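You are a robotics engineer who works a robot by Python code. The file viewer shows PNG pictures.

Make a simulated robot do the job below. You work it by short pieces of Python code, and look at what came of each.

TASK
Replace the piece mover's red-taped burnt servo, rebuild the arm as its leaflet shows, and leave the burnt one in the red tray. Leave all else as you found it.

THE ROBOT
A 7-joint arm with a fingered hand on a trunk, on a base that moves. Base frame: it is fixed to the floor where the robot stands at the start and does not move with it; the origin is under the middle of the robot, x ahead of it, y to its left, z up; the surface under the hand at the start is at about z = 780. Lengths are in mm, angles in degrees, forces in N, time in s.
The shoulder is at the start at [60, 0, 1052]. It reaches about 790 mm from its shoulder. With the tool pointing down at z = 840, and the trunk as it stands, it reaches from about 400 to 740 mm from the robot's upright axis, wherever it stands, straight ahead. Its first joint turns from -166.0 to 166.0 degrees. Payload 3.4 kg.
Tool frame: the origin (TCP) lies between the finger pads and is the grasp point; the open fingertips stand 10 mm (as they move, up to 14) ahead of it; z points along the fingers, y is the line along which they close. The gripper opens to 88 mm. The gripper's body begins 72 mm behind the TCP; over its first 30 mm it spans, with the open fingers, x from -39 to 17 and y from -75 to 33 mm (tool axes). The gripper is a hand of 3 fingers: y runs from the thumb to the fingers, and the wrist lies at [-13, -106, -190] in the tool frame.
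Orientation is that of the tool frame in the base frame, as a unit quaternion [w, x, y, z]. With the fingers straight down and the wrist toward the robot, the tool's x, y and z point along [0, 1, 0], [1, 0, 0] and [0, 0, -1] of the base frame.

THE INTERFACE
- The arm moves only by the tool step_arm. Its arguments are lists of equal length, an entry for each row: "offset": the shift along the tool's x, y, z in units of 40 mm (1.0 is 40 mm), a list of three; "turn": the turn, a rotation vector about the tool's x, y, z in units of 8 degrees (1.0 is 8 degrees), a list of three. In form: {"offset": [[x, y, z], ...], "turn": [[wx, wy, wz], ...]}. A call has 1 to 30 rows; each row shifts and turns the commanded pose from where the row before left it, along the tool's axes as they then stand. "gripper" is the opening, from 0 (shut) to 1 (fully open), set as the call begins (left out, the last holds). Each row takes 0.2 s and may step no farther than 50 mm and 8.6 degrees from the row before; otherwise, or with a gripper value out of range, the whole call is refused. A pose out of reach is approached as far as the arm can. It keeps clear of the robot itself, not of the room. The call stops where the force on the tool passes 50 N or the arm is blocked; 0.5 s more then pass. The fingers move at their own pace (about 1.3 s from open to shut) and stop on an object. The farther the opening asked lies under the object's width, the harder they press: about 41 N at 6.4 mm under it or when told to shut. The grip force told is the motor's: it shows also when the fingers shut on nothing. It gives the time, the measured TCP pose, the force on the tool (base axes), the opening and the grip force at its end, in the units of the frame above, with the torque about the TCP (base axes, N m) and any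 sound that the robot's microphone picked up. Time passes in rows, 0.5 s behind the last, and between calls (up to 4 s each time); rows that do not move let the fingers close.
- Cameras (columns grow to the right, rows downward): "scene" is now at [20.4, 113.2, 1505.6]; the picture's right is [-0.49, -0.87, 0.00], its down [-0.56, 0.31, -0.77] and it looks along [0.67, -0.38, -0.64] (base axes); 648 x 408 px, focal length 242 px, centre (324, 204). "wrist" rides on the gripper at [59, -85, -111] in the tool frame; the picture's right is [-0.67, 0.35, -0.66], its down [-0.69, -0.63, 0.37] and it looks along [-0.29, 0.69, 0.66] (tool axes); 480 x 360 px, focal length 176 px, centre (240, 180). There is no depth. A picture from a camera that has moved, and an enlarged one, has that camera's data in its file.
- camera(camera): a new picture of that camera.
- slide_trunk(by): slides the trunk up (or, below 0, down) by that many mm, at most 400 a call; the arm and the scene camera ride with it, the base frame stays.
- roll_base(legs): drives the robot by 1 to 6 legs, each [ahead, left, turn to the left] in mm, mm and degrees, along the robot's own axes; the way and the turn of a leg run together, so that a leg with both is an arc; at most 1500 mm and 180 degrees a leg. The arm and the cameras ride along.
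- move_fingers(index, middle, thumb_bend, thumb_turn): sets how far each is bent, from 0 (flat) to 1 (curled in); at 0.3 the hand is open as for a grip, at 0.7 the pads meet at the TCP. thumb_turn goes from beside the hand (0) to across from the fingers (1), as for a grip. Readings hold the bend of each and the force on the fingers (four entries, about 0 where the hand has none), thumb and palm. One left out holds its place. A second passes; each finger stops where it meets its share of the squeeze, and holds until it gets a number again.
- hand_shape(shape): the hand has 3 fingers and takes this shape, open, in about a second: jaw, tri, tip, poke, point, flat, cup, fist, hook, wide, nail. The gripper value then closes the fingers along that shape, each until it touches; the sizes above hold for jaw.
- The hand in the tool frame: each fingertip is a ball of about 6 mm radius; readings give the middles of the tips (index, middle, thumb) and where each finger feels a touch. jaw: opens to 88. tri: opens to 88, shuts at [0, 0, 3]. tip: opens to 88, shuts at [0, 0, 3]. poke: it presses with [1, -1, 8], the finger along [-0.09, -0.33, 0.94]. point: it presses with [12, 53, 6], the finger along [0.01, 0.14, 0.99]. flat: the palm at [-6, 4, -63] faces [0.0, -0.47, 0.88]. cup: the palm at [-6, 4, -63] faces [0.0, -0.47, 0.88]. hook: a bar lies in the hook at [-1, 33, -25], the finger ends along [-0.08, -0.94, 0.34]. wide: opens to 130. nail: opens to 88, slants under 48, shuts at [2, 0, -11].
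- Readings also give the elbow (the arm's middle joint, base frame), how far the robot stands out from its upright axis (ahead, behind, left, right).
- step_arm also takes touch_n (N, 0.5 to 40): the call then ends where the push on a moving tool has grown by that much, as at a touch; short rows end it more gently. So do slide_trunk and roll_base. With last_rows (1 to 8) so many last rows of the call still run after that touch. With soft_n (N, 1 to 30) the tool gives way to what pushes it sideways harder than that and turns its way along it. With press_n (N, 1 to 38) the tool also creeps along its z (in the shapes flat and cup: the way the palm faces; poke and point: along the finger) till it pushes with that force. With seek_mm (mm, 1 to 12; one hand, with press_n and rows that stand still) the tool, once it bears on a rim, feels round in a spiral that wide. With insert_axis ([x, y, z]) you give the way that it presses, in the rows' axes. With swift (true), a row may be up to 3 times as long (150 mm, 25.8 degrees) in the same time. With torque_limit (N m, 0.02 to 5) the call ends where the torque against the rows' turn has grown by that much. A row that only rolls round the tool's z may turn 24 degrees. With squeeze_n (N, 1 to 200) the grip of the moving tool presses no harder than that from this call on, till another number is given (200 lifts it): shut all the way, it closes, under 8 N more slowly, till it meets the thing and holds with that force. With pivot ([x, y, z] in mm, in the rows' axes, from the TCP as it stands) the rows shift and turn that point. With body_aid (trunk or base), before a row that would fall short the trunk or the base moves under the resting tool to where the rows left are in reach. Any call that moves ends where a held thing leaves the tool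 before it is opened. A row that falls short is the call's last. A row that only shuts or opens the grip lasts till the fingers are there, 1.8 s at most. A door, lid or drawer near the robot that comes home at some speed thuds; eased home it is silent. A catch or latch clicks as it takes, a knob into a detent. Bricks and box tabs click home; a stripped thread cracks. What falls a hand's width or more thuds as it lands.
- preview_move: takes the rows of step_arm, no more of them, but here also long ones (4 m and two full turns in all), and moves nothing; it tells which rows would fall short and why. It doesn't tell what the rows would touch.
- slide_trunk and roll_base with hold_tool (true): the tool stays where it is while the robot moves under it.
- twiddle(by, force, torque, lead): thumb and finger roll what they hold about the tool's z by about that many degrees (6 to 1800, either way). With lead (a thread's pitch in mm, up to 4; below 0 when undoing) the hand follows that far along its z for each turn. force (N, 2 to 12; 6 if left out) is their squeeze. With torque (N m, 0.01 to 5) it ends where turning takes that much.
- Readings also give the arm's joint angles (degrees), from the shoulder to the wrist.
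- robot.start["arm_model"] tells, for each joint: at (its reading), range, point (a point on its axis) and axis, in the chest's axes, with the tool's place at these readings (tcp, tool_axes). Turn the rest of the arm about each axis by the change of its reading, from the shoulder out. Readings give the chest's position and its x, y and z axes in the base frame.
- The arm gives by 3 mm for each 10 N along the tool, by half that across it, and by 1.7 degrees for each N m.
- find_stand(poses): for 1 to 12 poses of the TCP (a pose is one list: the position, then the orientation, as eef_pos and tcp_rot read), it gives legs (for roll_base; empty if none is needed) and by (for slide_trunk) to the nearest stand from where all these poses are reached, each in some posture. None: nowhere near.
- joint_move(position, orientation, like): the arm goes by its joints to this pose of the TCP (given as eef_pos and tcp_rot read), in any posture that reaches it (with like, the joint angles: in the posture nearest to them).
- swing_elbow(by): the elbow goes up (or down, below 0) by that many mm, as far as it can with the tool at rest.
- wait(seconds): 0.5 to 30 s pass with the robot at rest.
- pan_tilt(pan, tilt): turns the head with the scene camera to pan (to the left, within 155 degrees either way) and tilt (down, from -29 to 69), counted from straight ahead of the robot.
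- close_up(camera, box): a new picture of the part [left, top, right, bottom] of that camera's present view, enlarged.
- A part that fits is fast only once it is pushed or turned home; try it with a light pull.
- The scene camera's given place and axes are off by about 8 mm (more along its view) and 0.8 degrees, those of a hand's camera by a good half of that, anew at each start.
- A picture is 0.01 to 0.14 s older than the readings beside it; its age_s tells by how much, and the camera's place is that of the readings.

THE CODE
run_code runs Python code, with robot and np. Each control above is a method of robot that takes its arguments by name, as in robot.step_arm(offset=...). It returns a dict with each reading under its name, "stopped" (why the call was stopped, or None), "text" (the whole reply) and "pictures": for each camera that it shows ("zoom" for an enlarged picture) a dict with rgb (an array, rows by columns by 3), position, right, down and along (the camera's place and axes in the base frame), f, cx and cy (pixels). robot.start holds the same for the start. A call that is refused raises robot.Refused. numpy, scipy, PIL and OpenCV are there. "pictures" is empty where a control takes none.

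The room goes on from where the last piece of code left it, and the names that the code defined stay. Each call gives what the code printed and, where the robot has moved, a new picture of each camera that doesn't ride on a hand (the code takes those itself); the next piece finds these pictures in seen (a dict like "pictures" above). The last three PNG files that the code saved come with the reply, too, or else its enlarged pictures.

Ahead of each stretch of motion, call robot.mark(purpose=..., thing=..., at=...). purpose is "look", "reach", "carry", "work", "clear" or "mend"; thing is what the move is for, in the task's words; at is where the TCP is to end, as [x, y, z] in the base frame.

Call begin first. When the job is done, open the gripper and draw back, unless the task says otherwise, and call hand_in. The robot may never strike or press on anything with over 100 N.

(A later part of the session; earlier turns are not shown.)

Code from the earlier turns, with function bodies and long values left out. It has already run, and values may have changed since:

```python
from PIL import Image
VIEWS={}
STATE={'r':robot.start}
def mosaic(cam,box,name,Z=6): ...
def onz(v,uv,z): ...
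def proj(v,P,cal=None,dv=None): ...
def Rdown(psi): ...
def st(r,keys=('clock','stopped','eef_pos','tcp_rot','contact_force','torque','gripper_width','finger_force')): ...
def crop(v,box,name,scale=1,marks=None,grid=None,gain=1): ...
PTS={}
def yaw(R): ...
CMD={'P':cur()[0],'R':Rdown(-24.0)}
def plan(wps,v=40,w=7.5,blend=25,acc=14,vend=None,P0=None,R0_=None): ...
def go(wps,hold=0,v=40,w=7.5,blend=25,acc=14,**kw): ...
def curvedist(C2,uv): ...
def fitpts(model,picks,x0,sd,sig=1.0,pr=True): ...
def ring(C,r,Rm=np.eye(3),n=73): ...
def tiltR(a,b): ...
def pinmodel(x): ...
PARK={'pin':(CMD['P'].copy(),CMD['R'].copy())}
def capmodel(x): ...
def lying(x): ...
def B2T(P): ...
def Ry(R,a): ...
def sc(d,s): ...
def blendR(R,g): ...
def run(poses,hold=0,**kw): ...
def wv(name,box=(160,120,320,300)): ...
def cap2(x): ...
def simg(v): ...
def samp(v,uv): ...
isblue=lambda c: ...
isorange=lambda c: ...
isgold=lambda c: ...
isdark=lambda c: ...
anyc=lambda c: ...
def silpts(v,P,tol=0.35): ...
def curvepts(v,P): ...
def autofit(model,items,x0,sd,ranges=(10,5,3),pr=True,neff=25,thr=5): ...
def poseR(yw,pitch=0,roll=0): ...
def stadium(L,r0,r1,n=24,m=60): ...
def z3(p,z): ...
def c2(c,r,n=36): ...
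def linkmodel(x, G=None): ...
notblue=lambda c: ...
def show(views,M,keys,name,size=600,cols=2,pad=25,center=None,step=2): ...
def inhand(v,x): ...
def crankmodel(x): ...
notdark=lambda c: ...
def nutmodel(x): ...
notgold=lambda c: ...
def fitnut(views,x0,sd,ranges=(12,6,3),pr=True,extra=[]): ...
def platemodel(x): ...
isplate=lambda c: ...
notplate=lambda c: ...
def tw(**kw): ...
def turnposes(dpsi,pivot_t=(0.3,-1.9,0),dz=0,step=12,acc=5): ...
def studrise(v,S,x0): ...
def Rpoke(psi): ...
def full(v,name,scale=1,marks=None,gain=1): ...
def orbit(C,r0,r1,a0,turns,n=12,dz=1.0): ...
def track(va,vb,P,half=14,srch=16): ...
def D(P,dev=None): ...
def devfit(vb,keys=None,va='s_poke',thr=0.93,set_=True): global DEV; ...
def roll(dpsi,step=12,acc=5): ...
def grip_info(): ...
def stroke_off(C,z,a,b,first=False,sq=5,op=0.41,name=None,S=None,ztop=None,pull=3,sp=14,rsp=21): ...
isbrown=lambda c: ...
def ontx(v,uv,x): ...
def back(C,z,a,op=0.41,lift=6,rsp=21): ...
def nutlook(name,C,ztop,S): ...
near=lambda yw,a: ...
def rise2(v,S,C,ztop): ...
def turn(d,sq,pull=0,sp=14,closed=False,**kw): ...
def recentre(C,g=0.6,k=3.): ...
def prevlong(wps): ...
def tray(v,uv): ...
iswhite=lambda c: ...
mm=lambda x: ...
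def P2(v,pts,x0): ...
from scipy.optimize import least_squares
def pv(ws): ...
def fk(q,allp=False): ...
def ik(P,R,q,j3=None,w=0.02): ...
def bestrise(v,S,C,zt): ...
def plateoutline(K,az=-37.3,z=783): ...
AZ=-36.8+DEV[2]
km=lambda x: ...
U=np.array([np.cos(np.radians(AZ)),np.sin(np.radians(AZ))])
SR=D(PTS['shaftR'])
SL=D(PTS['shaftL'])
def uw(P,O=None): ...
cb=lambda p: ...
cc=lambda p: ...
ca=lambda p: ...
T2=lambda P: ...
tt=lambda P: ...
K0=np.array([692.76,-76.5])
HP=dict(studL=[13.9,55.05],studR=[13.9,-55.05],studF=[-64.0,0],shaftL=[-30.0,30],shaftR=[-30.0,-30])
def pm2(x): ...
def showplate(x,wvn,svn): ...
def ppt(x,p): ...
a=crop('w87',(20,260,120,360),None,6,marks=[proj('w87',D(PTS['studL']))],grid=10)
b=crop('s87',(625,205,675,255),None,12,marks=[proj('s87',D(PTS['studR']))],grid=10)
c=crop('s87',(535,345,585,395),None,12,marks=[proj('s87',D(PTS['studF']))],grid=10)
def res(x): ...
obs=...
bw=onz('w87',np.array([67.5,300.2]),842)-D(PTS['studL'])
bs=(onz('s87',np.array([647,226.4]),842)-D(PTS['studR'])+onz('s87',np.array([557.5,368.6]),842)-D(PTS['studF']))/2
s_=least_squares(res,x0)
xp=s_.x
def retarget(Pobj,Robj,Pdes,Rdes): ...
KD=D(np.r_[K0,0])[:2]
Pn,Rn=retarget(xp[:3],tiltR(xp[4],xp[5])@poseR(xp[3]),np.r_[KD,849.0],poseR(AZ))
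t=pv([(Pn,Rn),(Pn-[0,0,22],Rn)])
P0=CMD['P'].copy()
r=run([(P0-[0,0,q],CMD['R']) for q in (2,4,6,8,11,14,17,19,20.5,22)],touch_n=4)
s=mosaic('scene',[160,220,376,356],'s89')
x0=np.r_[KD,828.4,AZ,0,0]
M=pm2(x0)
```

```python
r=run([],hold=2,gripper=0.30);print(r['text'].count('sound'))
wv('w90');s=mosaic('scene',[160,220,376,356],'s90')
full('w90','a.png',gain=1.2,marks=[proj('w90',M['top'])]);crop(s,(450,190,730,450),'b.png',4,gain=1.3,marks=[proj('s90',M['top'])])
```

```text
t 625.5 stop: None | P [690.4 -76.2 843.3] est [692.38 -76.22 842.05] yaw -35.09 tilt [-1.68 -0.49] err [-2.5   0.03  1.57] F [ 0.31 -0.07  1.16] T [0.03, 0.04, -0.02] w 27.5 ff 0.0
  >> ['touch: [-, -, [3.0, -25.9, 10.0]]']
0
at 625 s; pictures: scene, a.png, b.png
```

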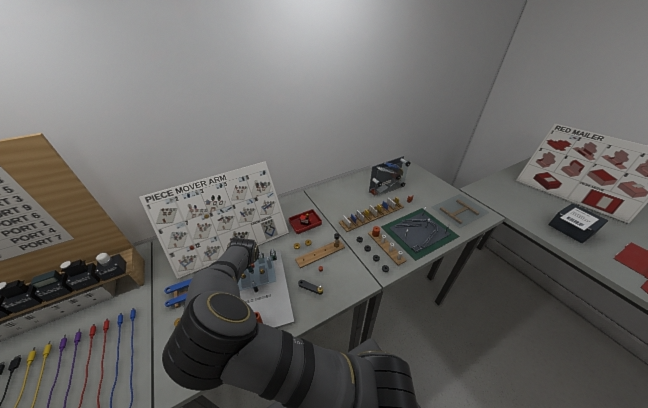

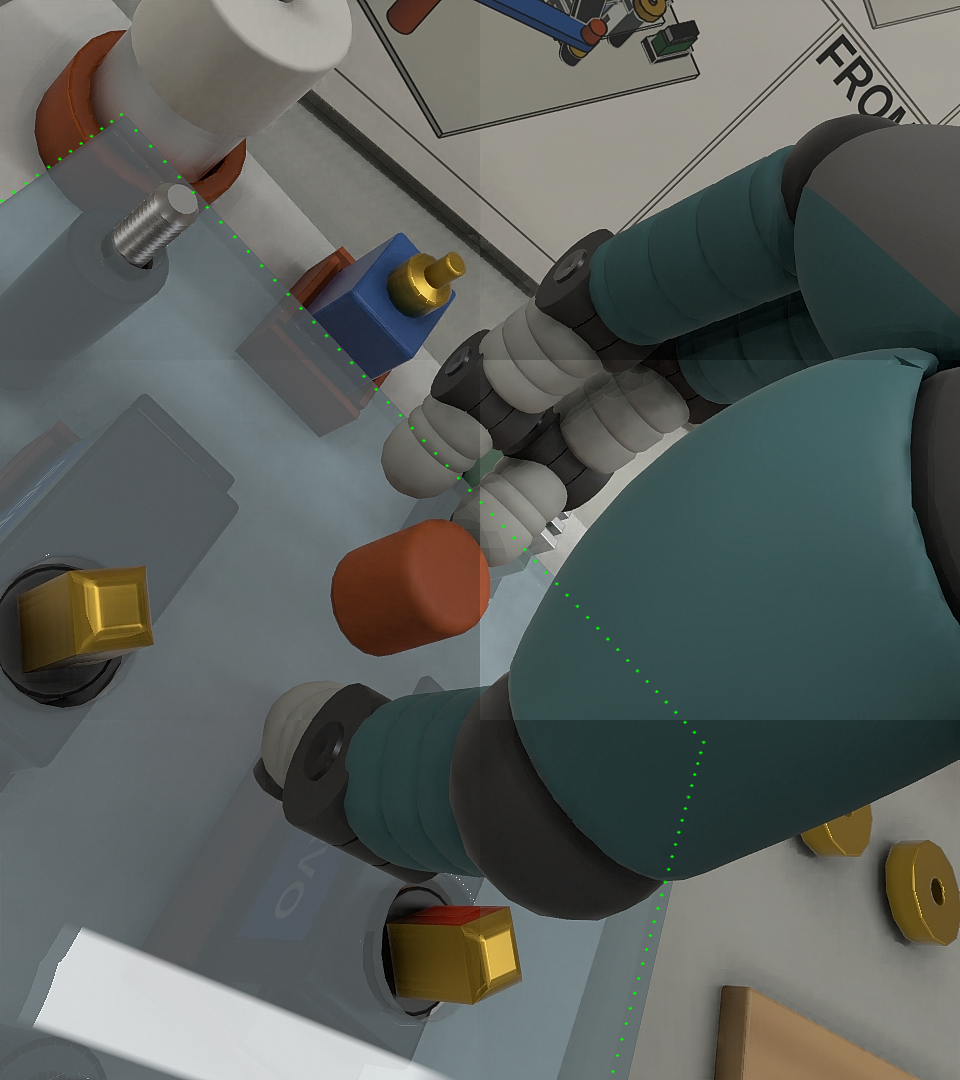

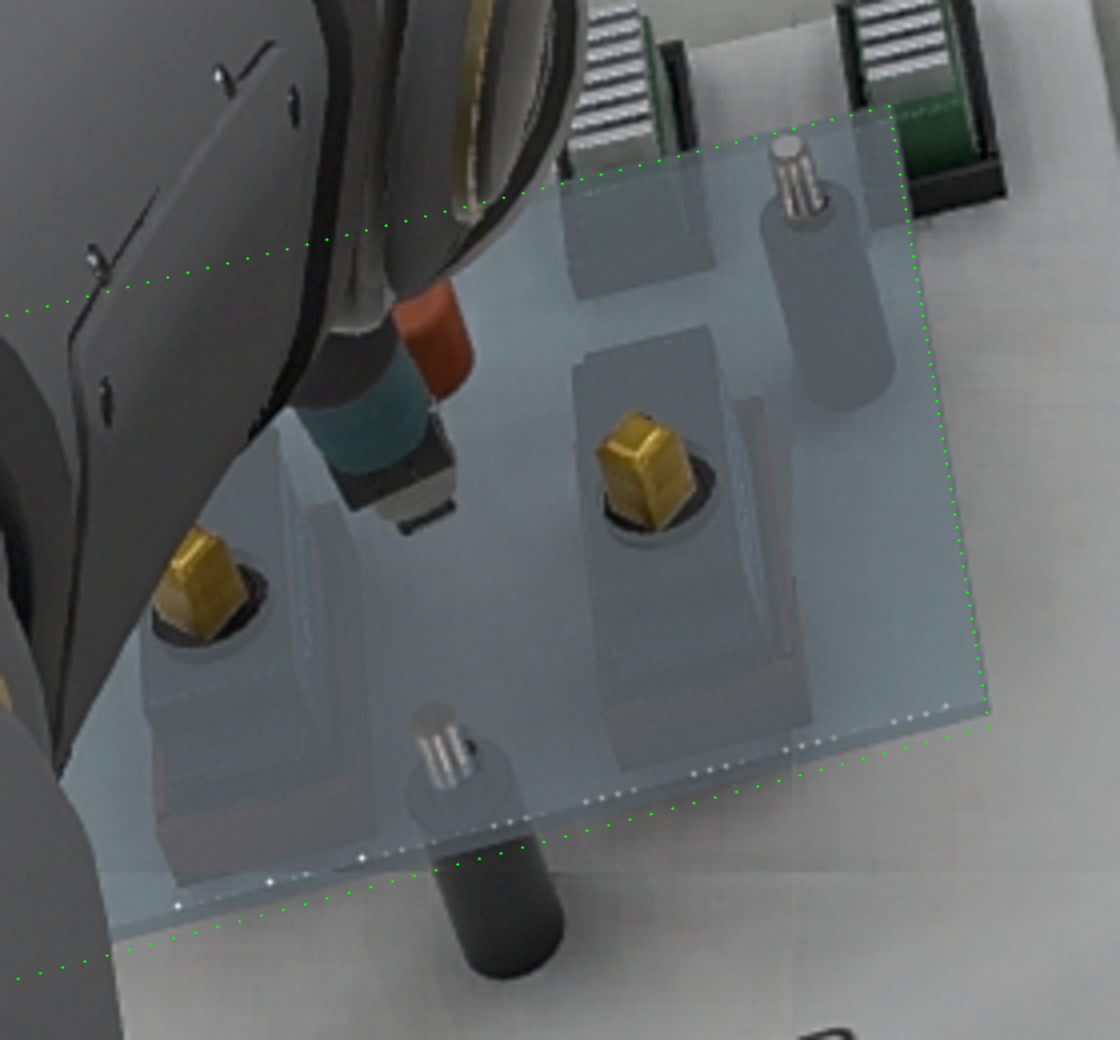

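```python
a=crop('w90',(340,850,540,1050),None,4,gain=1.8,grid=20);b=crop('w90',(0,530,200,730),None,4,gain=1.8,grid=20)
c=crop('w71',(340,860,540,1060),None,4,gain=1.8,grid=20);d=crop('w71',(0,560,200,760),None,4,gain=1.8,grid=20)
Image.fromarray(np.vstack([np.hstack([a,b]),np.hstack([c,d])])).save('a.png')
crop('w90',(80,170,230,320),'b.png',5,gain=1.6,grid=20)
```

```text
at 625 s; pictures: a.png, b.png
```

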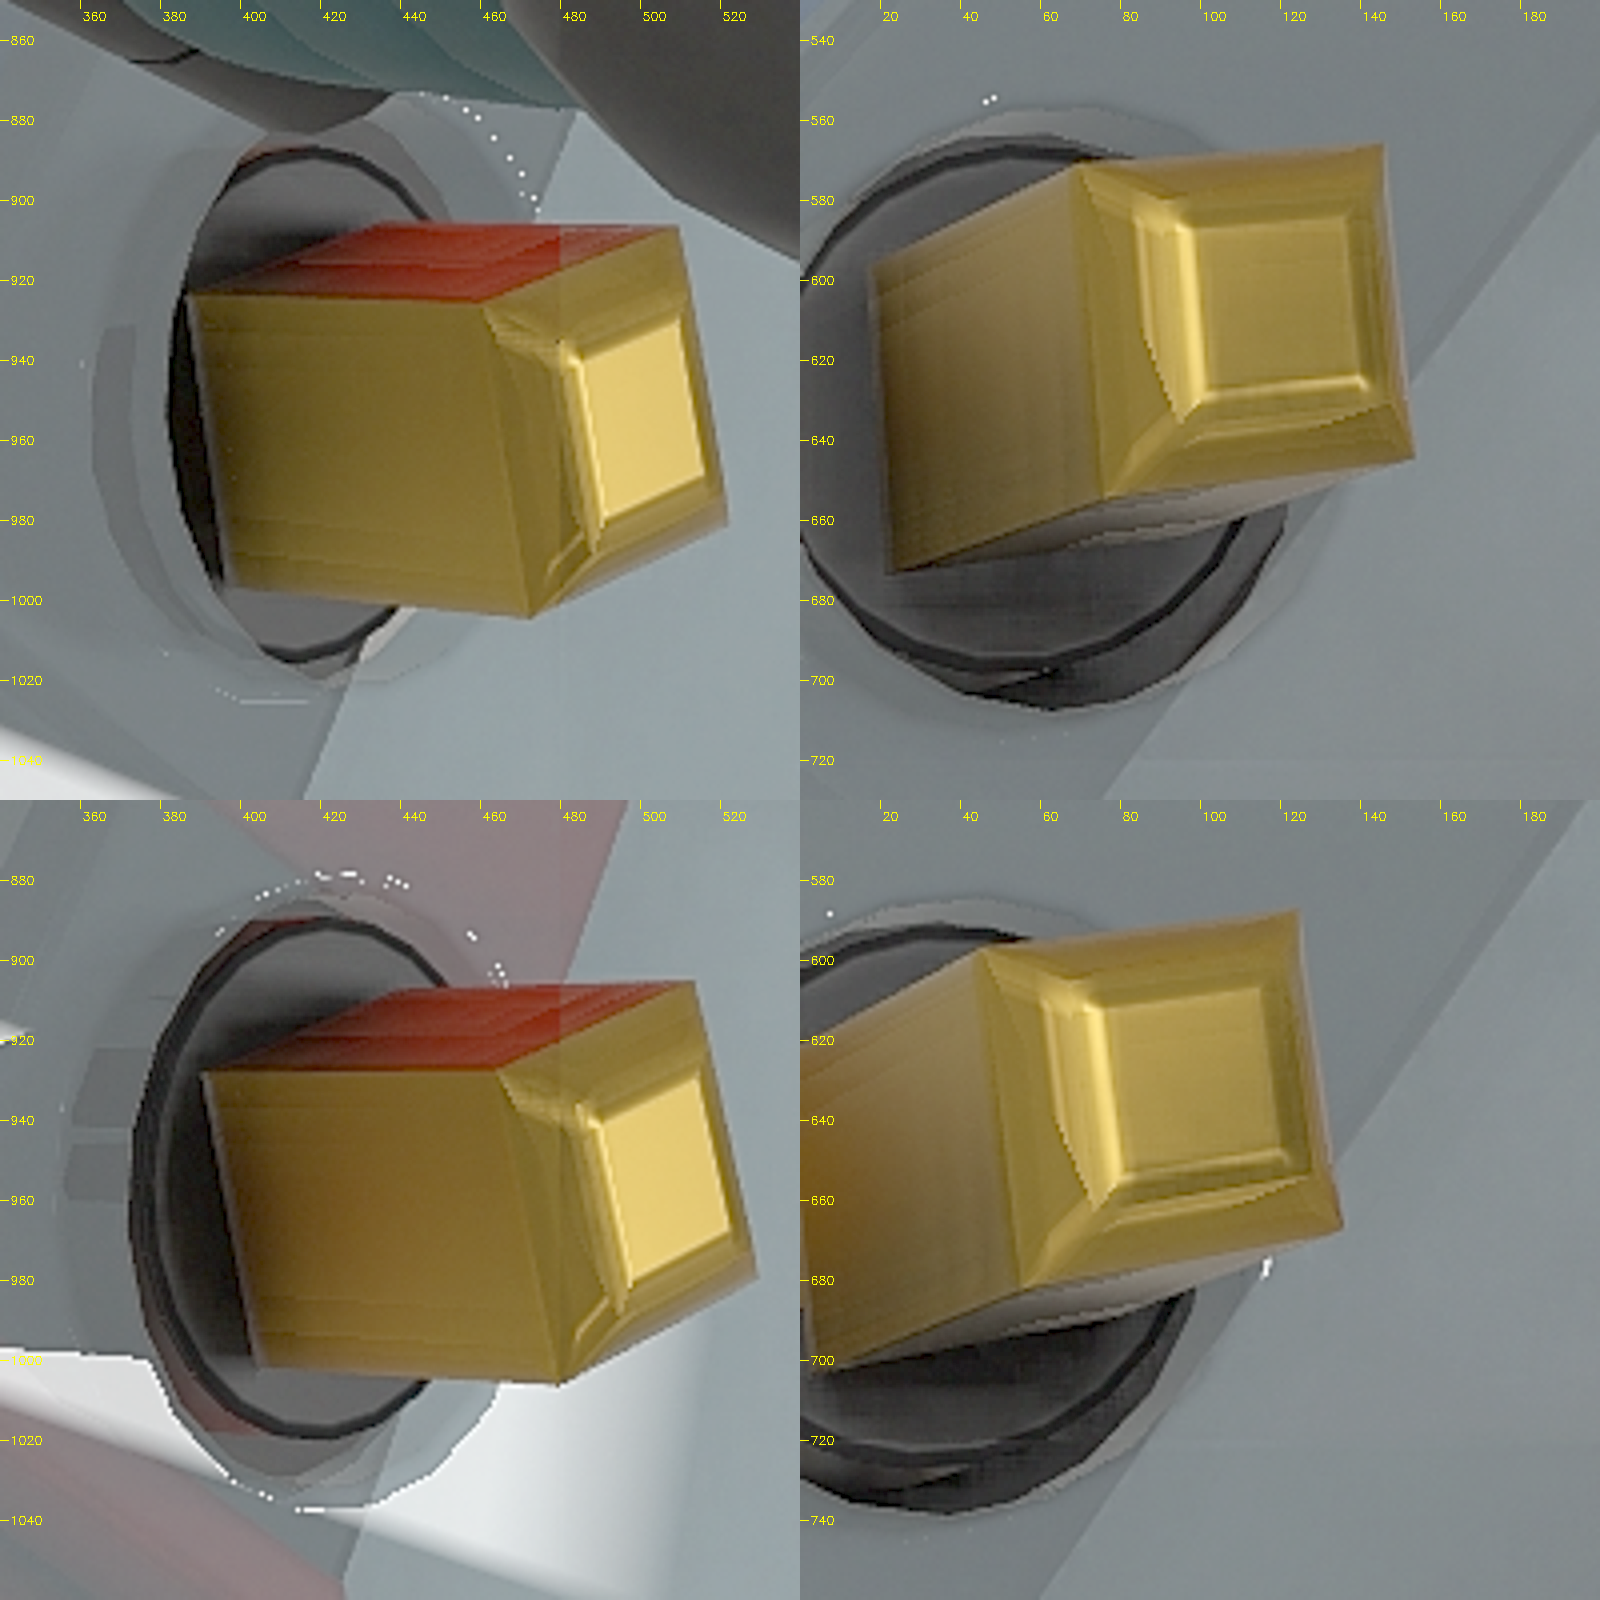

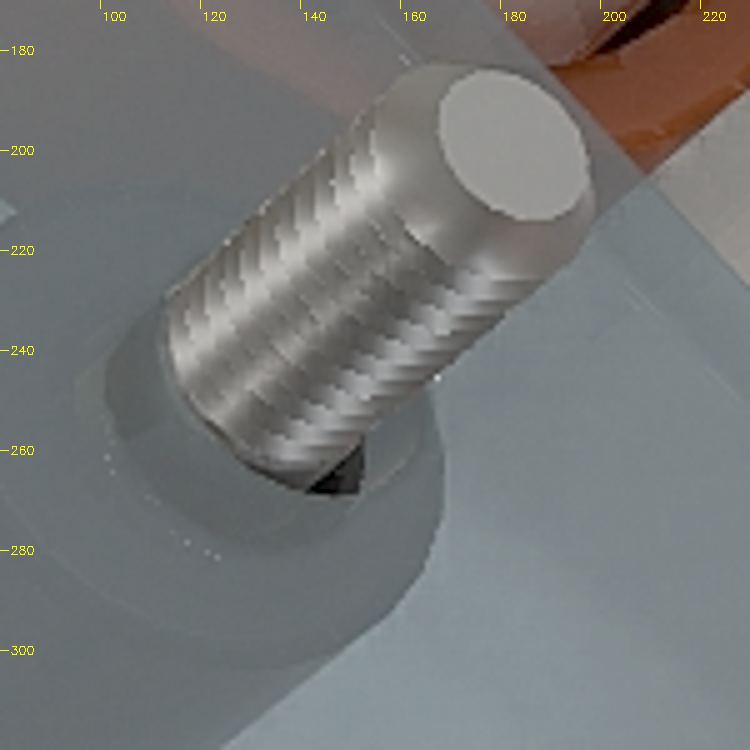

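```python
def fitc(v,pts,z,r=None,O=None):
    Q=np.array([uw(onz(v,np.array(p,float),z),O)[:2] for p in pts])
    s=least_squares(lambda x:np.linalg.norm(Q-x[:2],axis=1)-(r or x[2]),[Q[:,0].mean(),Q[:,1].mean(),7]);return s.x.round(2),np.abs(s.fun).max().round(2)
print('R boss now',fitc('w90',[(397,895),(407,888),(420,886),(435,891.5),(448,904),(405,1012),(414,1016),(426,1013),(440,1002)],829.3))
print('R boss orig',fitc('w71',[(372,955),(377,925),(390,901),(405,892),(421,889),(440,894),(452,906),(376,985),(388,1008),(405,1018),(420,1020),(436,1016),(447,1006)],829.3))
for z in (828.5,829.3): print('R hole bottom',z,fitc('w90',[(437,886),(447,897),(452.5,905),(421,1020),(431,1016),(444,1002),(363,945),(368,980),(385,1005)],z))
for z in (831.5,832.2): print('R hole top',z,fitc('w90',[(382,950),(386,918),(397,894),(385,980),(395,998),(406,1012),(419,1020),(462,884),(472,898)],z))
print('R hole top orig',fitc('w71',[(372,955),(377,925),(390,901),(403,890),(372,975),(380,1005),(395,1027),(418,1037),(440,1035),(455,1020),(463,1007)],828.4))
print('L boss now',fitc('w90',[(0,597),(14,580),(32,570),(55,566),(80,569),(0,664),(15,683),(35,694),(55,698),(80,693),(100,677),(111,660)],829.3,O=SL))
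for z in (828.5,829.3): print('L hole bottom',z,fitc('w90',[(22,573),(42,564),(60,564),(80,569),(63,707),(85,703),(103,689),(115,672),(121,657)],z,O=SL))
print('L boss orig',fitc('w71',[(0,597),(15,592),(35,591),(55,595),(0,720),(15,725),(35,726),(58,720),(78,705),(92,684)],829.3,O=SL))
print('stud L',uw(onz('w90',np.array([182.5,199]),842))-uw(D(PTS['studL'])))
```

```text
R boss now (array([-0.49, -0.16,  6.97]), np.float64(0.17))
R boss orig (array([-0.56, -0.03,  7.18]), np.float64(0.2))
R hole bottom 828.5 (array([-0.31, -0.28,  7.76]), np.float64(0.44))
R hole bottom 829.3 (array([-0.61,  0.3 ,  7.7 ]), np.float64(0.44))
R hole top 831.5 (array([ 0.42, -0.47,  8.07]), np.float64(0.12))
R hole top 832.2 (array([0.14, 0.05, 8.02]), np.float64(0.12))
R hole top orig (array([-0.22, -1.8 ,  8.36]), np.float64(0.24))
L boss now (array([0.77, 0.26, 7.02]), np.float64(0.19))
L hole bottom 828.5 (array([ 0.56, -0.22,  7.78]), np.float64(0.2))
L hole bottom 829.3 (array([ 0.25, -0.05,  7.73]), np.float64(0.2))
L boss orig (array([-0.07,  0.09,  7.05]), np.float64(0.17))
stud L [0.33 0.36 0.01]
at 625 s; pictures: none, as the robot has not moved
```

```python
robot.mark(purpose='mend',thing='clear plate',at=list(map(float,CMD['P']-np.r_[11*U,0])))
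P0=CMD['P'].copy()
r=run([(P0+np.r_[-q*U,0],CMD['R']) for q in (2.5,5,7.5,9.5,11,12.3)],touch_n=3);print(r.get('touch'),r['text'].count('sound'))
wv('w91');s=mosaic('scene',[160,220,376,356],'s91')
full('w91','a.png',gain=1.2,marks=[proj('w91',M['top'])]);crop(s,(450,190,730,450),'b.png',4,gain=1.3,marks=[proj('s91',M['top'])])
```

```text
t 627.3 stop: None | P [683.1 -69.4 841.7] est [682.56 -68.79 841.98] yaw -35.09 tilt [-1.53 -0.54] err [ 0.64 -0.73 -0.33] F [ 1.4 -1.9 -0.7] T [0.0, -0.01, 0.0] w 27.1 ff 0.1
  >> ['touch: [[1.4, 17.7, 4.0], [-6.4, 16.9, 4.0], -]']
[[1.4, 17.7, 4.0], [-6.4, 16.9, 4.0], None] 0
at 627 s; pictures: scene, a.png, b.png
```

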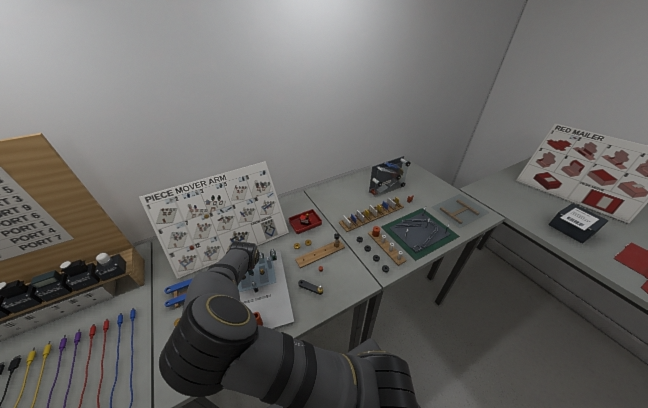

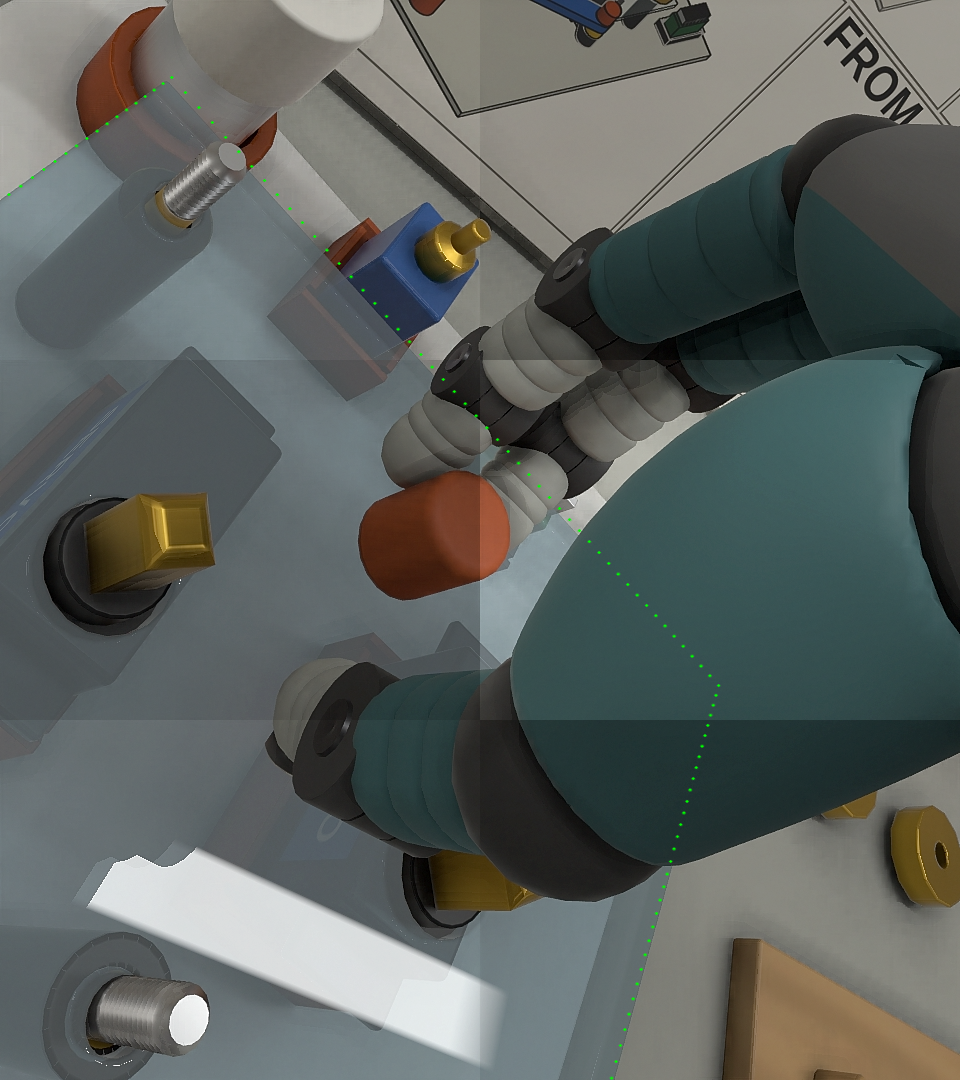

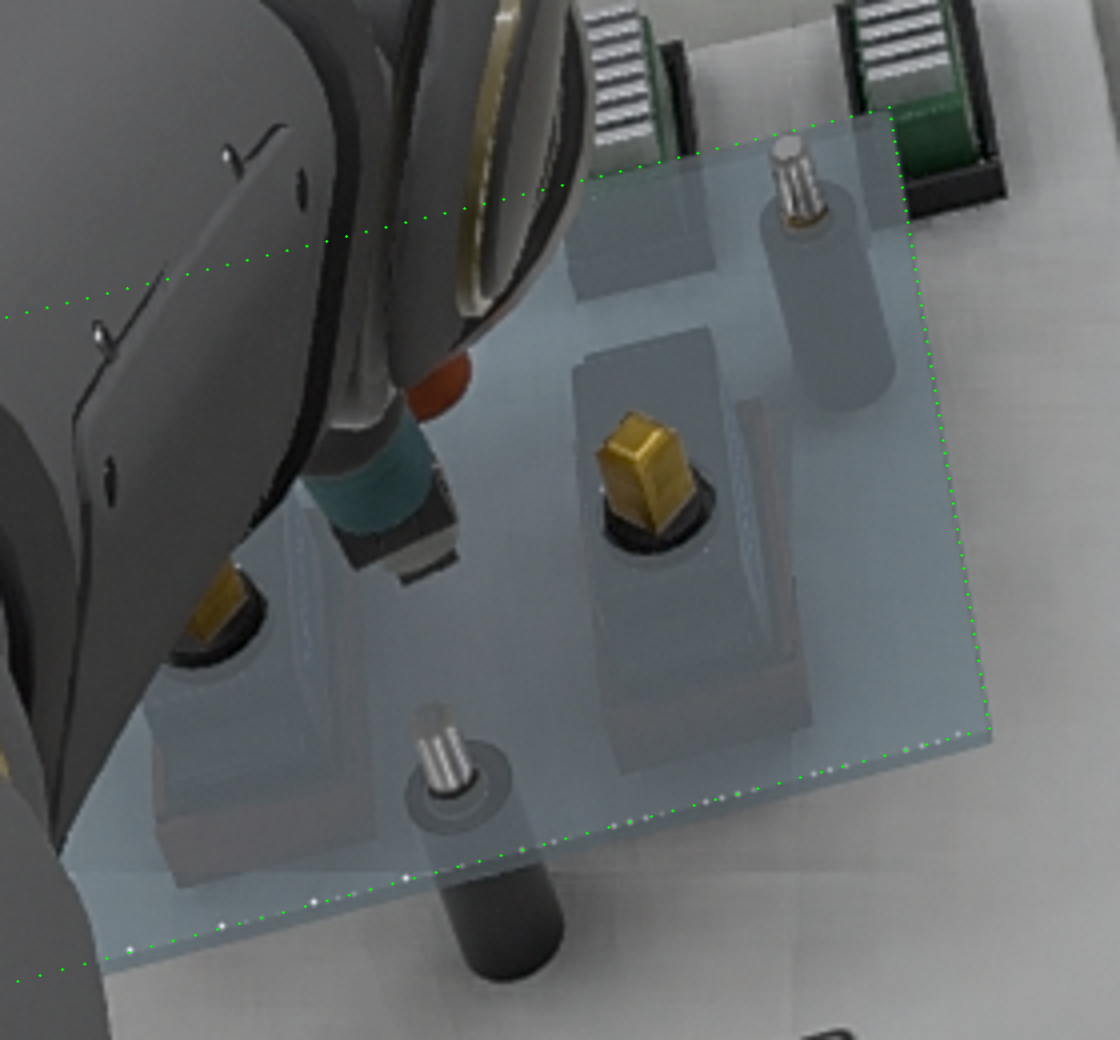

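```python
print(PARK['nutR'],PARK['nutF'],PARK['nutL'],STATE['r']['joint angles'])
s=mosaic('scene',[160,220,376,356],'s92');devfit('s92')
xr=fitnut(['w60','s92'],np.r_[PARK['nutR'][:2],790.6,0,0,0],[2,2,1,10,.1,.1]);xf=fitnut(['w61','s92'],np.r_[PARK['nutF'][:2],790.6,0,0,0],[2,2,1,10,.1,.1])
P0=CMD['P'].copy();NRs=D(PTS['studR'])
for mid in [(660,-170),(620,-160),(590,-150),(560,-150)]:
  for pm in (-35,-15,10):
    for pg in (-20,20):
        ws=[(np.r_[P0[:2]+3*U,872],Rdown(-35)),(np.r_[mid,872],Rdown(pm)),(np.r_[xr[:2],840],Rdown(pg)),(np.r_[xr[:2],791],Rdown(pg)),(np.r_[xr[:2],860],Rdown(pg)),(np.r_[NRs[:2],868],Rdown(70)),(np.r_[NRs[:2],844],Rdown(70))]+[(np.r_[NRs[:2],843],Rdown(p)) for p in [-20,-110,-20,70,-20,-110]]
        print(mid,pm,pg,pv(ws)[:75])
```

```text
[ 657.08 -259.76  790.85    9.6     0.      0.  ] [ 633.89 -298.82  790.8     5.84   -0.     -0.  ] [748.63 164.54 790.5   23.17   0.01   0.02] [-60.0, 52.7, -56.2, 104.8, -110.6, -19.2, 156.9]
dev [-1.18 -1.47 -0.5 ] fixed off [0.18 0.01 0.  ] 2 {'bFR': np.float64(0.03), 'txt': np.float64(0.01), 'txt2': np.float64(0.02)}
nut [ 656.58 -259.98  790.18    8.68   -0.     -0.01] 40.0
nut [ 631.74 -298.38  790.33   23.55    0.01    0.  ] 35.7
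(660, -170) -35 -20 would fall short: row 9, 10, 13 (row 9: joint 7 at its end (1 is at the sho
(660, -170) -35 20 would fall short: row 9, 10, 13 (row 9: joint 7 at its end (1 is at the sho
(660, -170) -15 -20 would fall short: row 9, 10, 13 (row 9: joint 7 at its end (1 is at the sho
(660, -170) -15 20 would fall short: row 9, 10, 13 (row 9: joint 7 at its end (1 is at the sho
(660, -170) 10 -20 would fall short: row 9, 10, 13 (row 9: joint 7 at its end (1 is at the sho
(660, -170) 10 20 would fall short: row 9, 10, 13 (row 9: joint 7 at its end (1 is at the sho
(620, -160) -35 -20 would fall short: row 9, 10, 13 (row 9: joint 7 at its end (1 is at the sho
(620, -160) -35 20 would fall short: row 9, 10, 13 (row 9: joint 7 at its end (1 is at the sho
(620, -160) -15 -20 would fall short: row 9, 10, 13 (row 9: joint 7 at its end (1 is at the sho
(620, -160) -15 20 would fall short: row 9, 10, 13 (row 9: joint 7 at its end (1 is at the sho
(620, -160) 10 -20 would fall short: row 9, 10, 13 (row 9: joint 7 at its end (1 is at the sho
(620, -160) 10 20 would fall short: row 9, 10, 13 (row 9: joint 7 at its end (1 is at the sho
(590, -150) -35 -20 would fall short: row 9, 10, 13 (row 9: joint 7 at its end (1 is at the sho
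(590, -150) -35 20 would fall short: row 9, 10, 13 (row 9: joint 7 at its end (1 is at the sho
(590, -150) -15 -20 would fall short: row 9, 10, 13 (row 9: joint 7 at its end (1 is at the sho
(590, -150) -15 20 would fall short: row 9, 10, 13 (row 9: joint 7 at its end (1 is at the sho
(590, -150) 10 -20 would fall short: row 9, 10, 13 (row 9: joint 7 at its end (1 is at the sho
(590, -150) 10 20 would fall short: row 9, 10, 13 (row 9: joint 7 at its end (1 is at the sho
(560, -150) -35 -20 would fall short: row 9, 10, 13 (row 9: joint 7 at its end (1 is at the sho
(560, -150) -35 20 would fall short: row 9, 10, 13 (row 9: joint 7 at its end (1 is at the sho
(560, -150) -15 -20 would fall short: row 9, 10, 13 (row 9: joint 7 at its end (1 is at the sho
(560, -150) -15 20 would fall short: row 9, 10, 13 (row 9: joint 7 at its end (1 is at the sho
(560, -150) 10 -20 would fall short: row 9, 10, 13 (row 9: joint 7 at its end (1 is at the sho
(560, -150) 10 20 would fall short: row 9, 10, 13 (row 9: joint 7 at its end (1 is at the sho
at 627 s; pictures: scene, 1647_zoom.png, 1648_zoom.png, 1649_zoom.png
```

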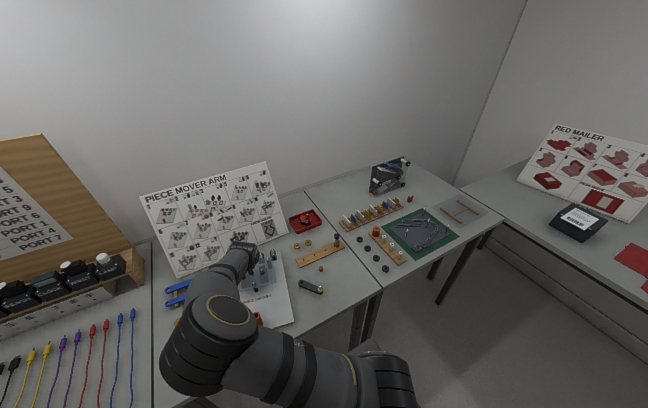

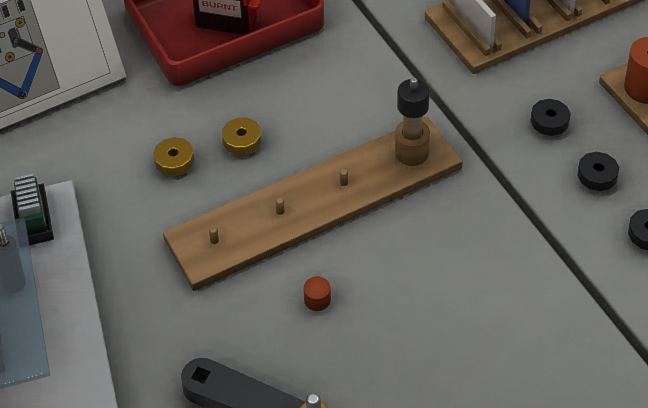

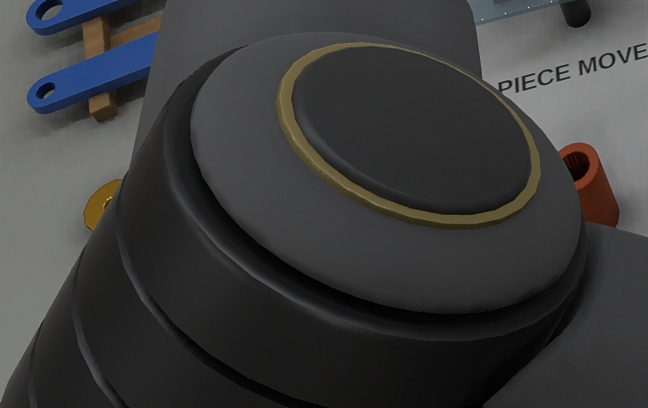

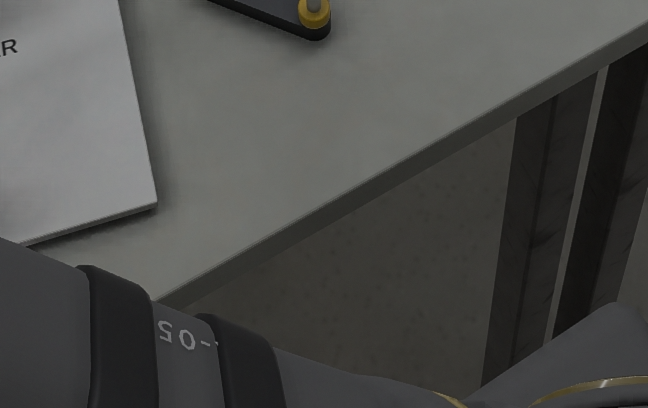

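```python
q=np.array(STATE['r']['joint angles'])
for j3 in (-56,-40,-20,0,20):
    q,e=ik(np.r_[P0[:2],872],Rdown(-35),q,j3);print(q.round(0))
xl=PARK['nutL'];NLs=D(PTS['studL']);NFs=D(PTS['studF'])
def test(mid,pm,nut,pg,stud,a,b):
    ws=[(np.r_[P0[:2]+3*U,872],Rdown(-35)),(np.r_[mid,872],Rdown(pm)),(np.r_[nut[:2],840],Rdown(pg)),(np.r_[nut[:2],791],Rdown(pg)),(np.r_[nut[:2],860],Rdown(pg)),(np.r_[stud[:2],868],Rdown(a)),(np.r_[stud[:2],844],Rdown(a))]+[(np.r_[stud[:2],843],Rdown(p)) for p in [(a+b)/2,b,(a+b)/2,a,(a+b)/2,b]]
    return pv(ws)[:75]
for mid in [(700,40),(660,20),(620,0),(580,0)]:
    for pm in (-35,-15,10): print('L',mid,pm,test(mid,pm,xl,12,NLs,62,-100))
for mid in [(620,-160),(560,-150),(520,-150)]:
    for pm in (-60,-45,-25): print('R',mid,pm,test(mid,pm,xr,-20,NRs,70,-100),'|F',test(mid,pm,xf,-15,NFs,83,-97))
```

```text
[ -60.   46.  -56.  107. -120.  -18.  162.]
[ -48.   37.  -40.  107. -159.  -11.  193.]
[ -32.   32.  -20.  107. -213.  -12.  239.]
[ -15.   30.   -0.  107. -240.  -18.  259.]
[   2.   32.   20.  107. -254.  -25.  268.]
L (700, 40) -35 would fall short: row 9, 10, 13 (row 9: joint 7 at its end (1 is at the sho
L (700, 40) -15 would fall short: row 9, 10, 13 (row 9: joint 7 at its end (1 is at the sho
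L (700, 40) 10 would fall short: row 9, 10, 13 (row 9: joint 7 at its end (1 is at the sho
L (660, 20) -35 would fall short: row 9, 10, 13 (row 9: joint 7 at its end (1 is at the sho
L (660, 20) -15 would fall short: row 9, 10, 13 (row 9: joint 7 at its end (1 is at the sho
L (660, 20) 10 would fall short: row 9, 10, 13 (row 9: joint 7 at its end (1 is at the sho
L (620, 0) -35 would fall short: row 9, 10, 13 (row 9: joint 7 at its end (1 is at the sho
L (620, 0) -15 would fall short: row 9, 10, 13 (row 9: joint 7 at its end (1 is at the sho
L (620, 0) 10 would fall short: row 9, 10, 13 (row 9: joint 7 at its end (1 is at the sho
L (580, 0) -35 would fall short: row 9, 10, 13 (row 9: joint 7 at its end (1 is at the sho
L (580, 0) -15 would fall short: row 9, 10, 13 (row 9: joint 7 at its end (1 is at the sho
L (580, 0) 10 would fall short: row 9, 10, 13 (row 9: joint 7 at its end (1 is at the sho
R (620, -160) -60 would fall short: row 9, 10, 13 (row 9: joint 7 at its end (1 is at the sho |F would fall short: row 9, 10, 13 (row 9: joint 7 at its end (1 is at the sho
R (620, -160) -45 would fall short: row 9, 10, 13 (row 9: joint 7 at its end (1 is at the sho |F every row is in reach
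R (620, -160) -25 would fall short: row 9, 10, 13 (row 9: joint 7 at its end (1 is at the sho |F every row is in reach
R (560, -150) -60 would fall short: row 9, 10, 13 (row 9: joint 7 at its end (1 is at the sho |F every row is in reach
R (560, -150) -45 would fall short: row 9, 10, 13 (row 9: joint 7 at its end (1 is at the sho |F every row is in reach
R (560, -150) -25 would fall short: row 9, 10, 13 (row 9: joint 7 at its end (1 is at the sho |F every row is in reach
R (520, -150) -60 would fall short: row 9, 10, 13 (row 9: joint 7 at its end (1 is at the sho |F every row is in reach
R (520, -150) -45 would fall short: row 9, 10, 13 (row 9: joint 7 at its end (1 is at the sho |F every row is in reach
R (520, -150) -25 would fall short: row 9, 10, 13 (row 9: joint 7 at its end (1 is at the sho |F every row is in reach
at 627 s; pictures: scene
```

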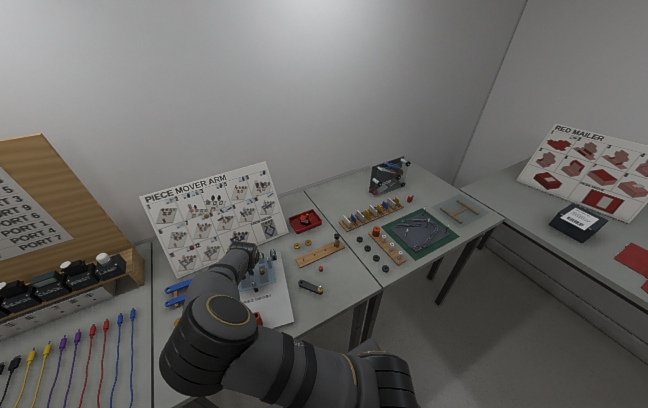

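```python
Rg=Rdown(-15);Pg=np.r_[xf[:2],791.2]
robot.mark(purpose='reach',thing='front thumb nut',at=list(map(float,Pg)))
wps=[(np.r_[P0[:2]+4*U,852],None),(np.r_[P0[:2]+4*U,872],Rdown(-35)),(np.array([635.,-180,872]),Rdown(-25)),(np.r_[Pg[:2],860],Rg),(np.r_[Pg[:2],824],Rg)]
ps=plan(wps,v=42,w=8,acc=10,blend=[5,12,40,18]);t=pv(ps+[(Pg,Rg),(Pg+[0,0,70],Rg),(np.r_[NFs[:2],868],Rdown(83))]+[(np.r_[NFs[:2],843],Rdown(p)) for p in [83,-7,-97,-7,83,-7,-97]]);print(len(ps),t);assert 'every' in t
r=run(ps)
st(robot.hand_shape(shape='tip'))
r=go([(np.r_[Pg[:2],808],None)],v=10,acc=5,gripper=0.41,hold=1)
wv('w93');x=fitnut(['w93'],np.r_[xf[:2],790.4,0,0,0],[2,2,.15,10,.1,.1]);full('w93','a.png',marks=[proj('w93',nutmodel(x)['top'])])
```

```text
12 every row is in reach
t 630.2 stop: None | P [ 632.1 -299.6  823.4] est [ 632.   -299.26  823.57] yaw -14.70 tilt [ 0.05 -0.25] err [ 0.36 -1.22 -0.6 ] F [ 0.6  0.  -0.8] T [-0.02, -0.03, -0.02] w 26.6 ff 0.0
{'clock': 631.1, 'stopped': None, 'eef_pos': [632.0, -299.6, 823.4], 'tcp_rot': [0.003, 0.792, 0.61, -0.002], 'contact_force': [0.5, -0.3, -0.1], 'torque': [0.01, 0.02, 0.0], 'gripper_width': 83.2, 'finger_force': 0.1}
t 632.8 stop: None | P [ 633.1 -297.7  808. ] est [ 632.32 -298.09  808.  ] yaw -14.79 tilt [ 0.03 -0.41] err [1.36 0.68 0.  ] F [-0.1  0.5  0.4] T [0.02, 0.0, 0.01] w 33.5 ff 0.0
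nut [ 631.69 -298.15  790.39   22.71    0.01   -0.  ] 34.4
at 633 s; pictures: scene, a.png
```

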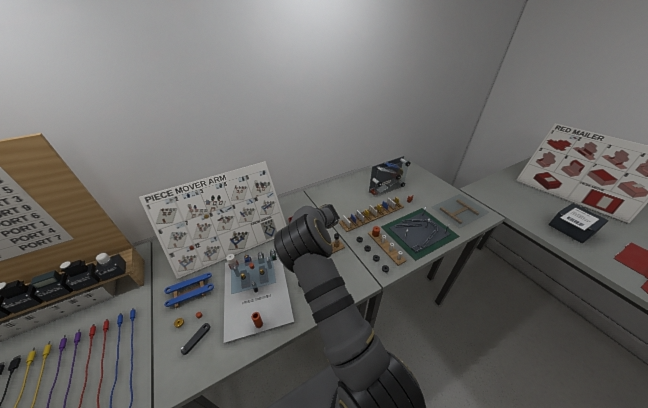

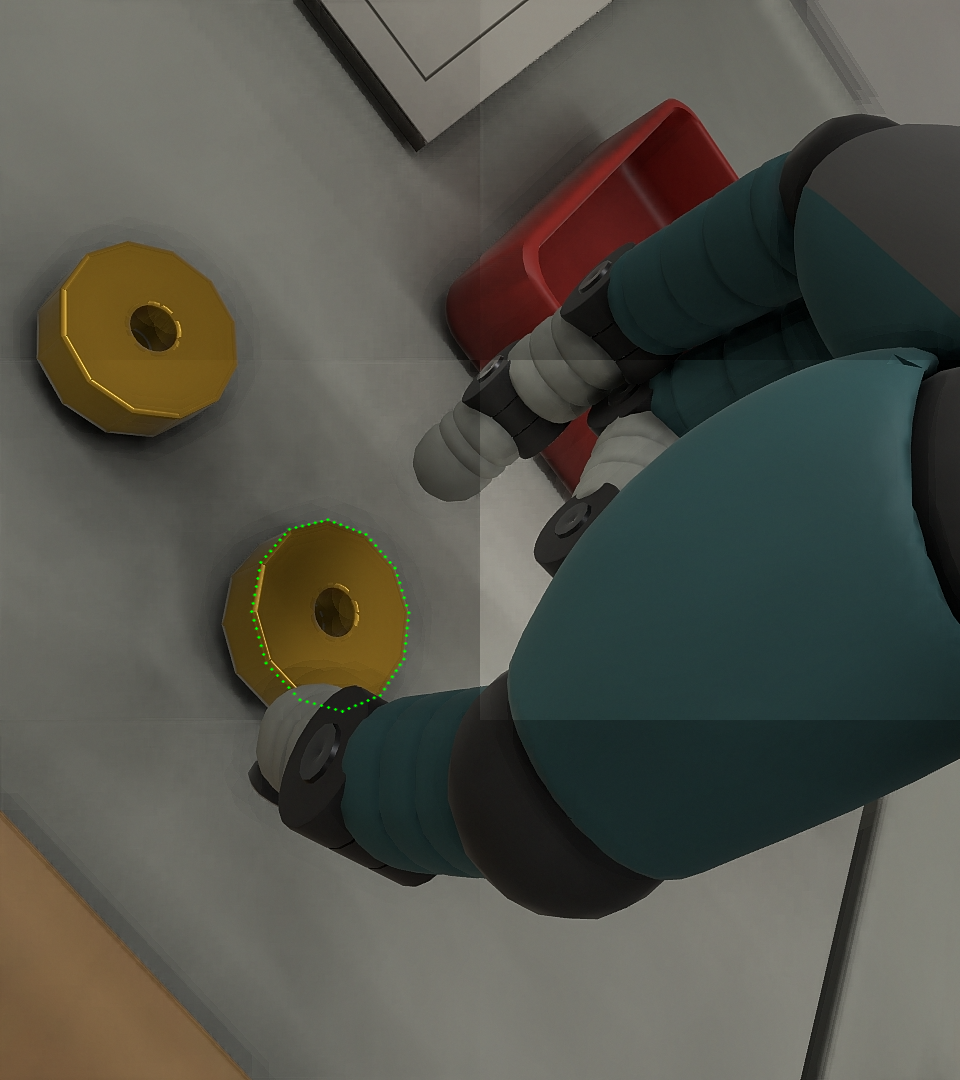

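```python
Rg=Rdown(-13.5);Pg=np.r_[x[:2],791.1]-Rg@np.array([0,-0.8,0])
r=go([(Pg,Rg)],v=9,acc=5,touch_n=3);assert not r['stopped']
r=run([],hold=3,gripper=0,squeeze_n=3.6);grip_info()
wv('w94');crop('w94',(260,400,620,760),'a.png',2.5,gain=1.3)
```

```text
t 634.1 stop: None | P [ 631.8 -298.8  791.6] est [ 632.31 -298.45  791.22] yaw -13.56 tilt [ 0.23 -0.11] err [-0.67 -0.46  0.5 ] F [-0.7 -0.4 -0.3] T [0.0, 0.03, 0.03] w 34.5 ff 0.1
t 635.6 stop: None | P [ 631.6 -298.8  791.6] est [ 632.17 -298.52  791.3 ] yaw -13.56 tilt [ 0.23 -0.11] err [-0.71 -0.35  0.38] F [ 0.24  0.14 -0.03] T [-0.01, 0.0, 0.02] w 16.4 ff 3.4
  >> ['touch: [[-0.3, 10.8, 4.1], -, [0.6, -13.8, 3.0]]']
   tips [0.0, 14.7, 4.1] [-0.5, -18.0, 2.8] touch [[-0.3, 10.8, 4.1], None, [0.6, -13.8, 3.0]] ff 4.1 0.0 J [-3.9, 60.0, -35.5, 83.7, -86.7, -39.3, 85.7]
at 636 s; pictures: scene, a.png
```

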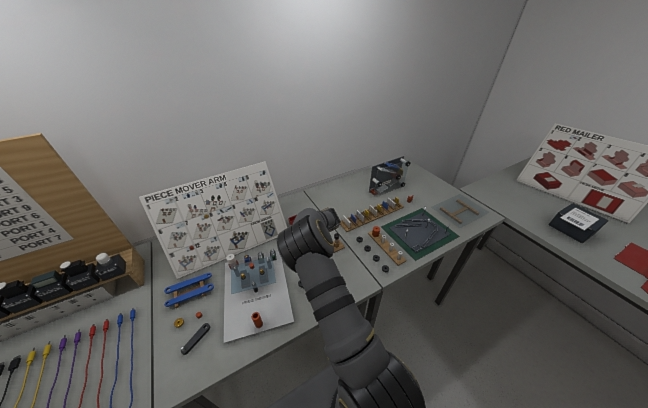

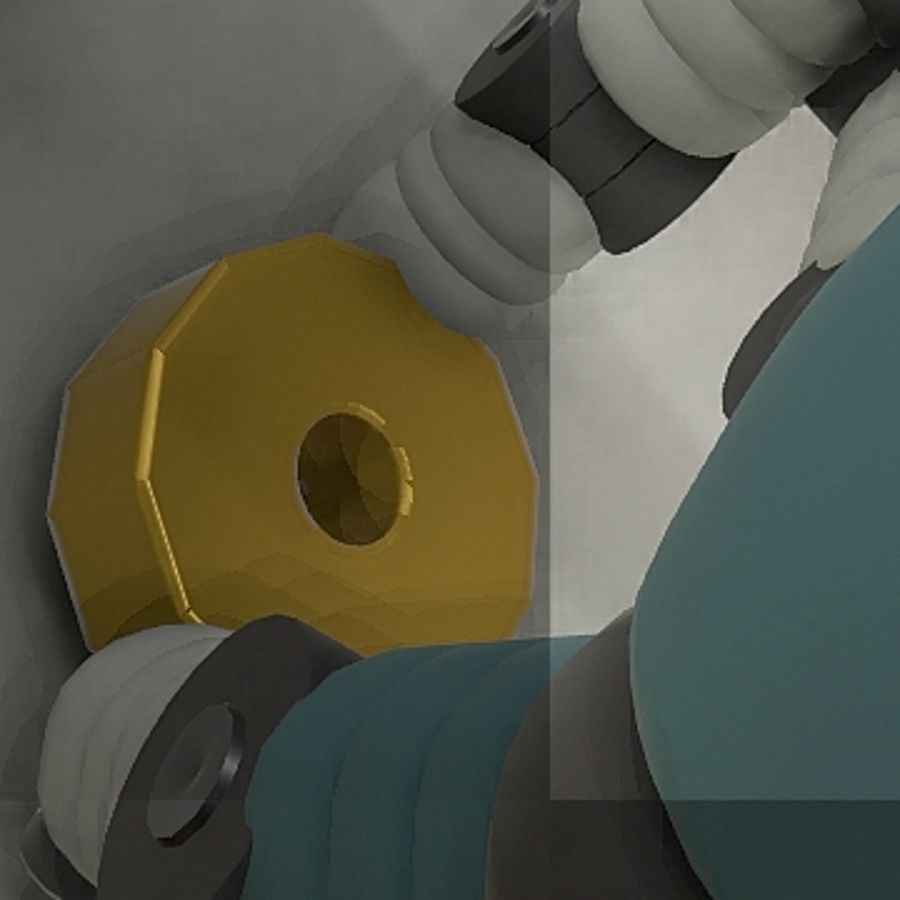

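```python
def nutin(v,z=None,tilt=.1):
    V=VIEWS[v];x0=np.r_[V['tcp']+V['R']@[0,-1.3,0.8],0,0,0]
    if z: x0[2]=z
    x=fitnut([v],x0,[2,2,.1 if z else .6,10,tilt,tilt]);return x,(x[:3]-V['tcp'])@V['R']
x,ih=nutin('w94',790.35);print(ih)
Ra=Rdown(84);Pa=np.r_[NFs[:2],860.5]-Ra@np.r_[ih[:2],0]
robot.mark(purpose='carry',thing='front thumb nut',at=[float(NFs[0]),float(NFs[1]),844.5])
P0=CMD['P'].copy()
wps=[(np.r_[P0[:2],835],None),(np.r_[P0[:2]*.75+Pa[:2]*.25,872],Rdown(10)),(np.r_[Pa[:2],873],Ra),(Pa,Ra)]
ps=plan(wps,v=36,w=7.5,acc=8,blend=[18,30,8]);t=pv(ps+[(np.r_[NFs[:2],843],Rdown(p)) for p in [83,-7,-97,-7,83,-7,-97]]);print(len(ps),t);assert 'every' in t
r=run(ps);grip_info()
wv('w95');x,ih2=nutin('w95',tilt=4);print(ih2)
s=mosaic('scene',[230,260,302,306],'s95')
full('w95','a.png',marks=[proj('w95',nutmodel(x)['top']),proj('w95',np.array([SR,SL,D(PTS['studR']),D(PTS['studL'])]))]+[(proj('w95',np.r_[NFs[:2],z]+z3(c2([0,0],3,16),0)),(255,0,0)) for z in (828.4,)])
crop(s,(60,50,240,220),'b.png',5,marks=[proj('s95',nutmodel(x)['top']),proj('s95',NFs)],gain=1.2)
```

```text
nut [ 629.93 -297.61  790.33   -4.05    0.01    0.01] 18.9
[ 0.4  -2.26  1.01]
19 every row is in reach
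t 639.8 stop: None | P [641.2 -37.3 863.1] est [641.18 -37.31 862.53] yaw 83.70 tilt [-0.22  0.24] err [0.11 0.06 2.6 ] F [-0.7  0.5 -1.2] T [0.05, -0.01, 0.02] w 16.0 ff 3.6
  >> ['touch: [[0.7, 10.5, 4.0], -, [0.2, -13.7, 3.4]]']
   tips [0.0, 14.7, 4.1] [-0.5, -18.0, 2.8] touch [[0.7, 10.5, 4.0], None, [0.2, -13.7, 3.4]] ff 4.2 0.0 J [-19.3, 50.6, -27.2, 79.0, -123.2, -79.6, 46.7] 
nut [640.11 -39.31 861.03   2.42   0.46   1.43] 55.4
[ 0.52 -2.25  1.02]
at 640 s; pictures: scene, a.png, b.png
```

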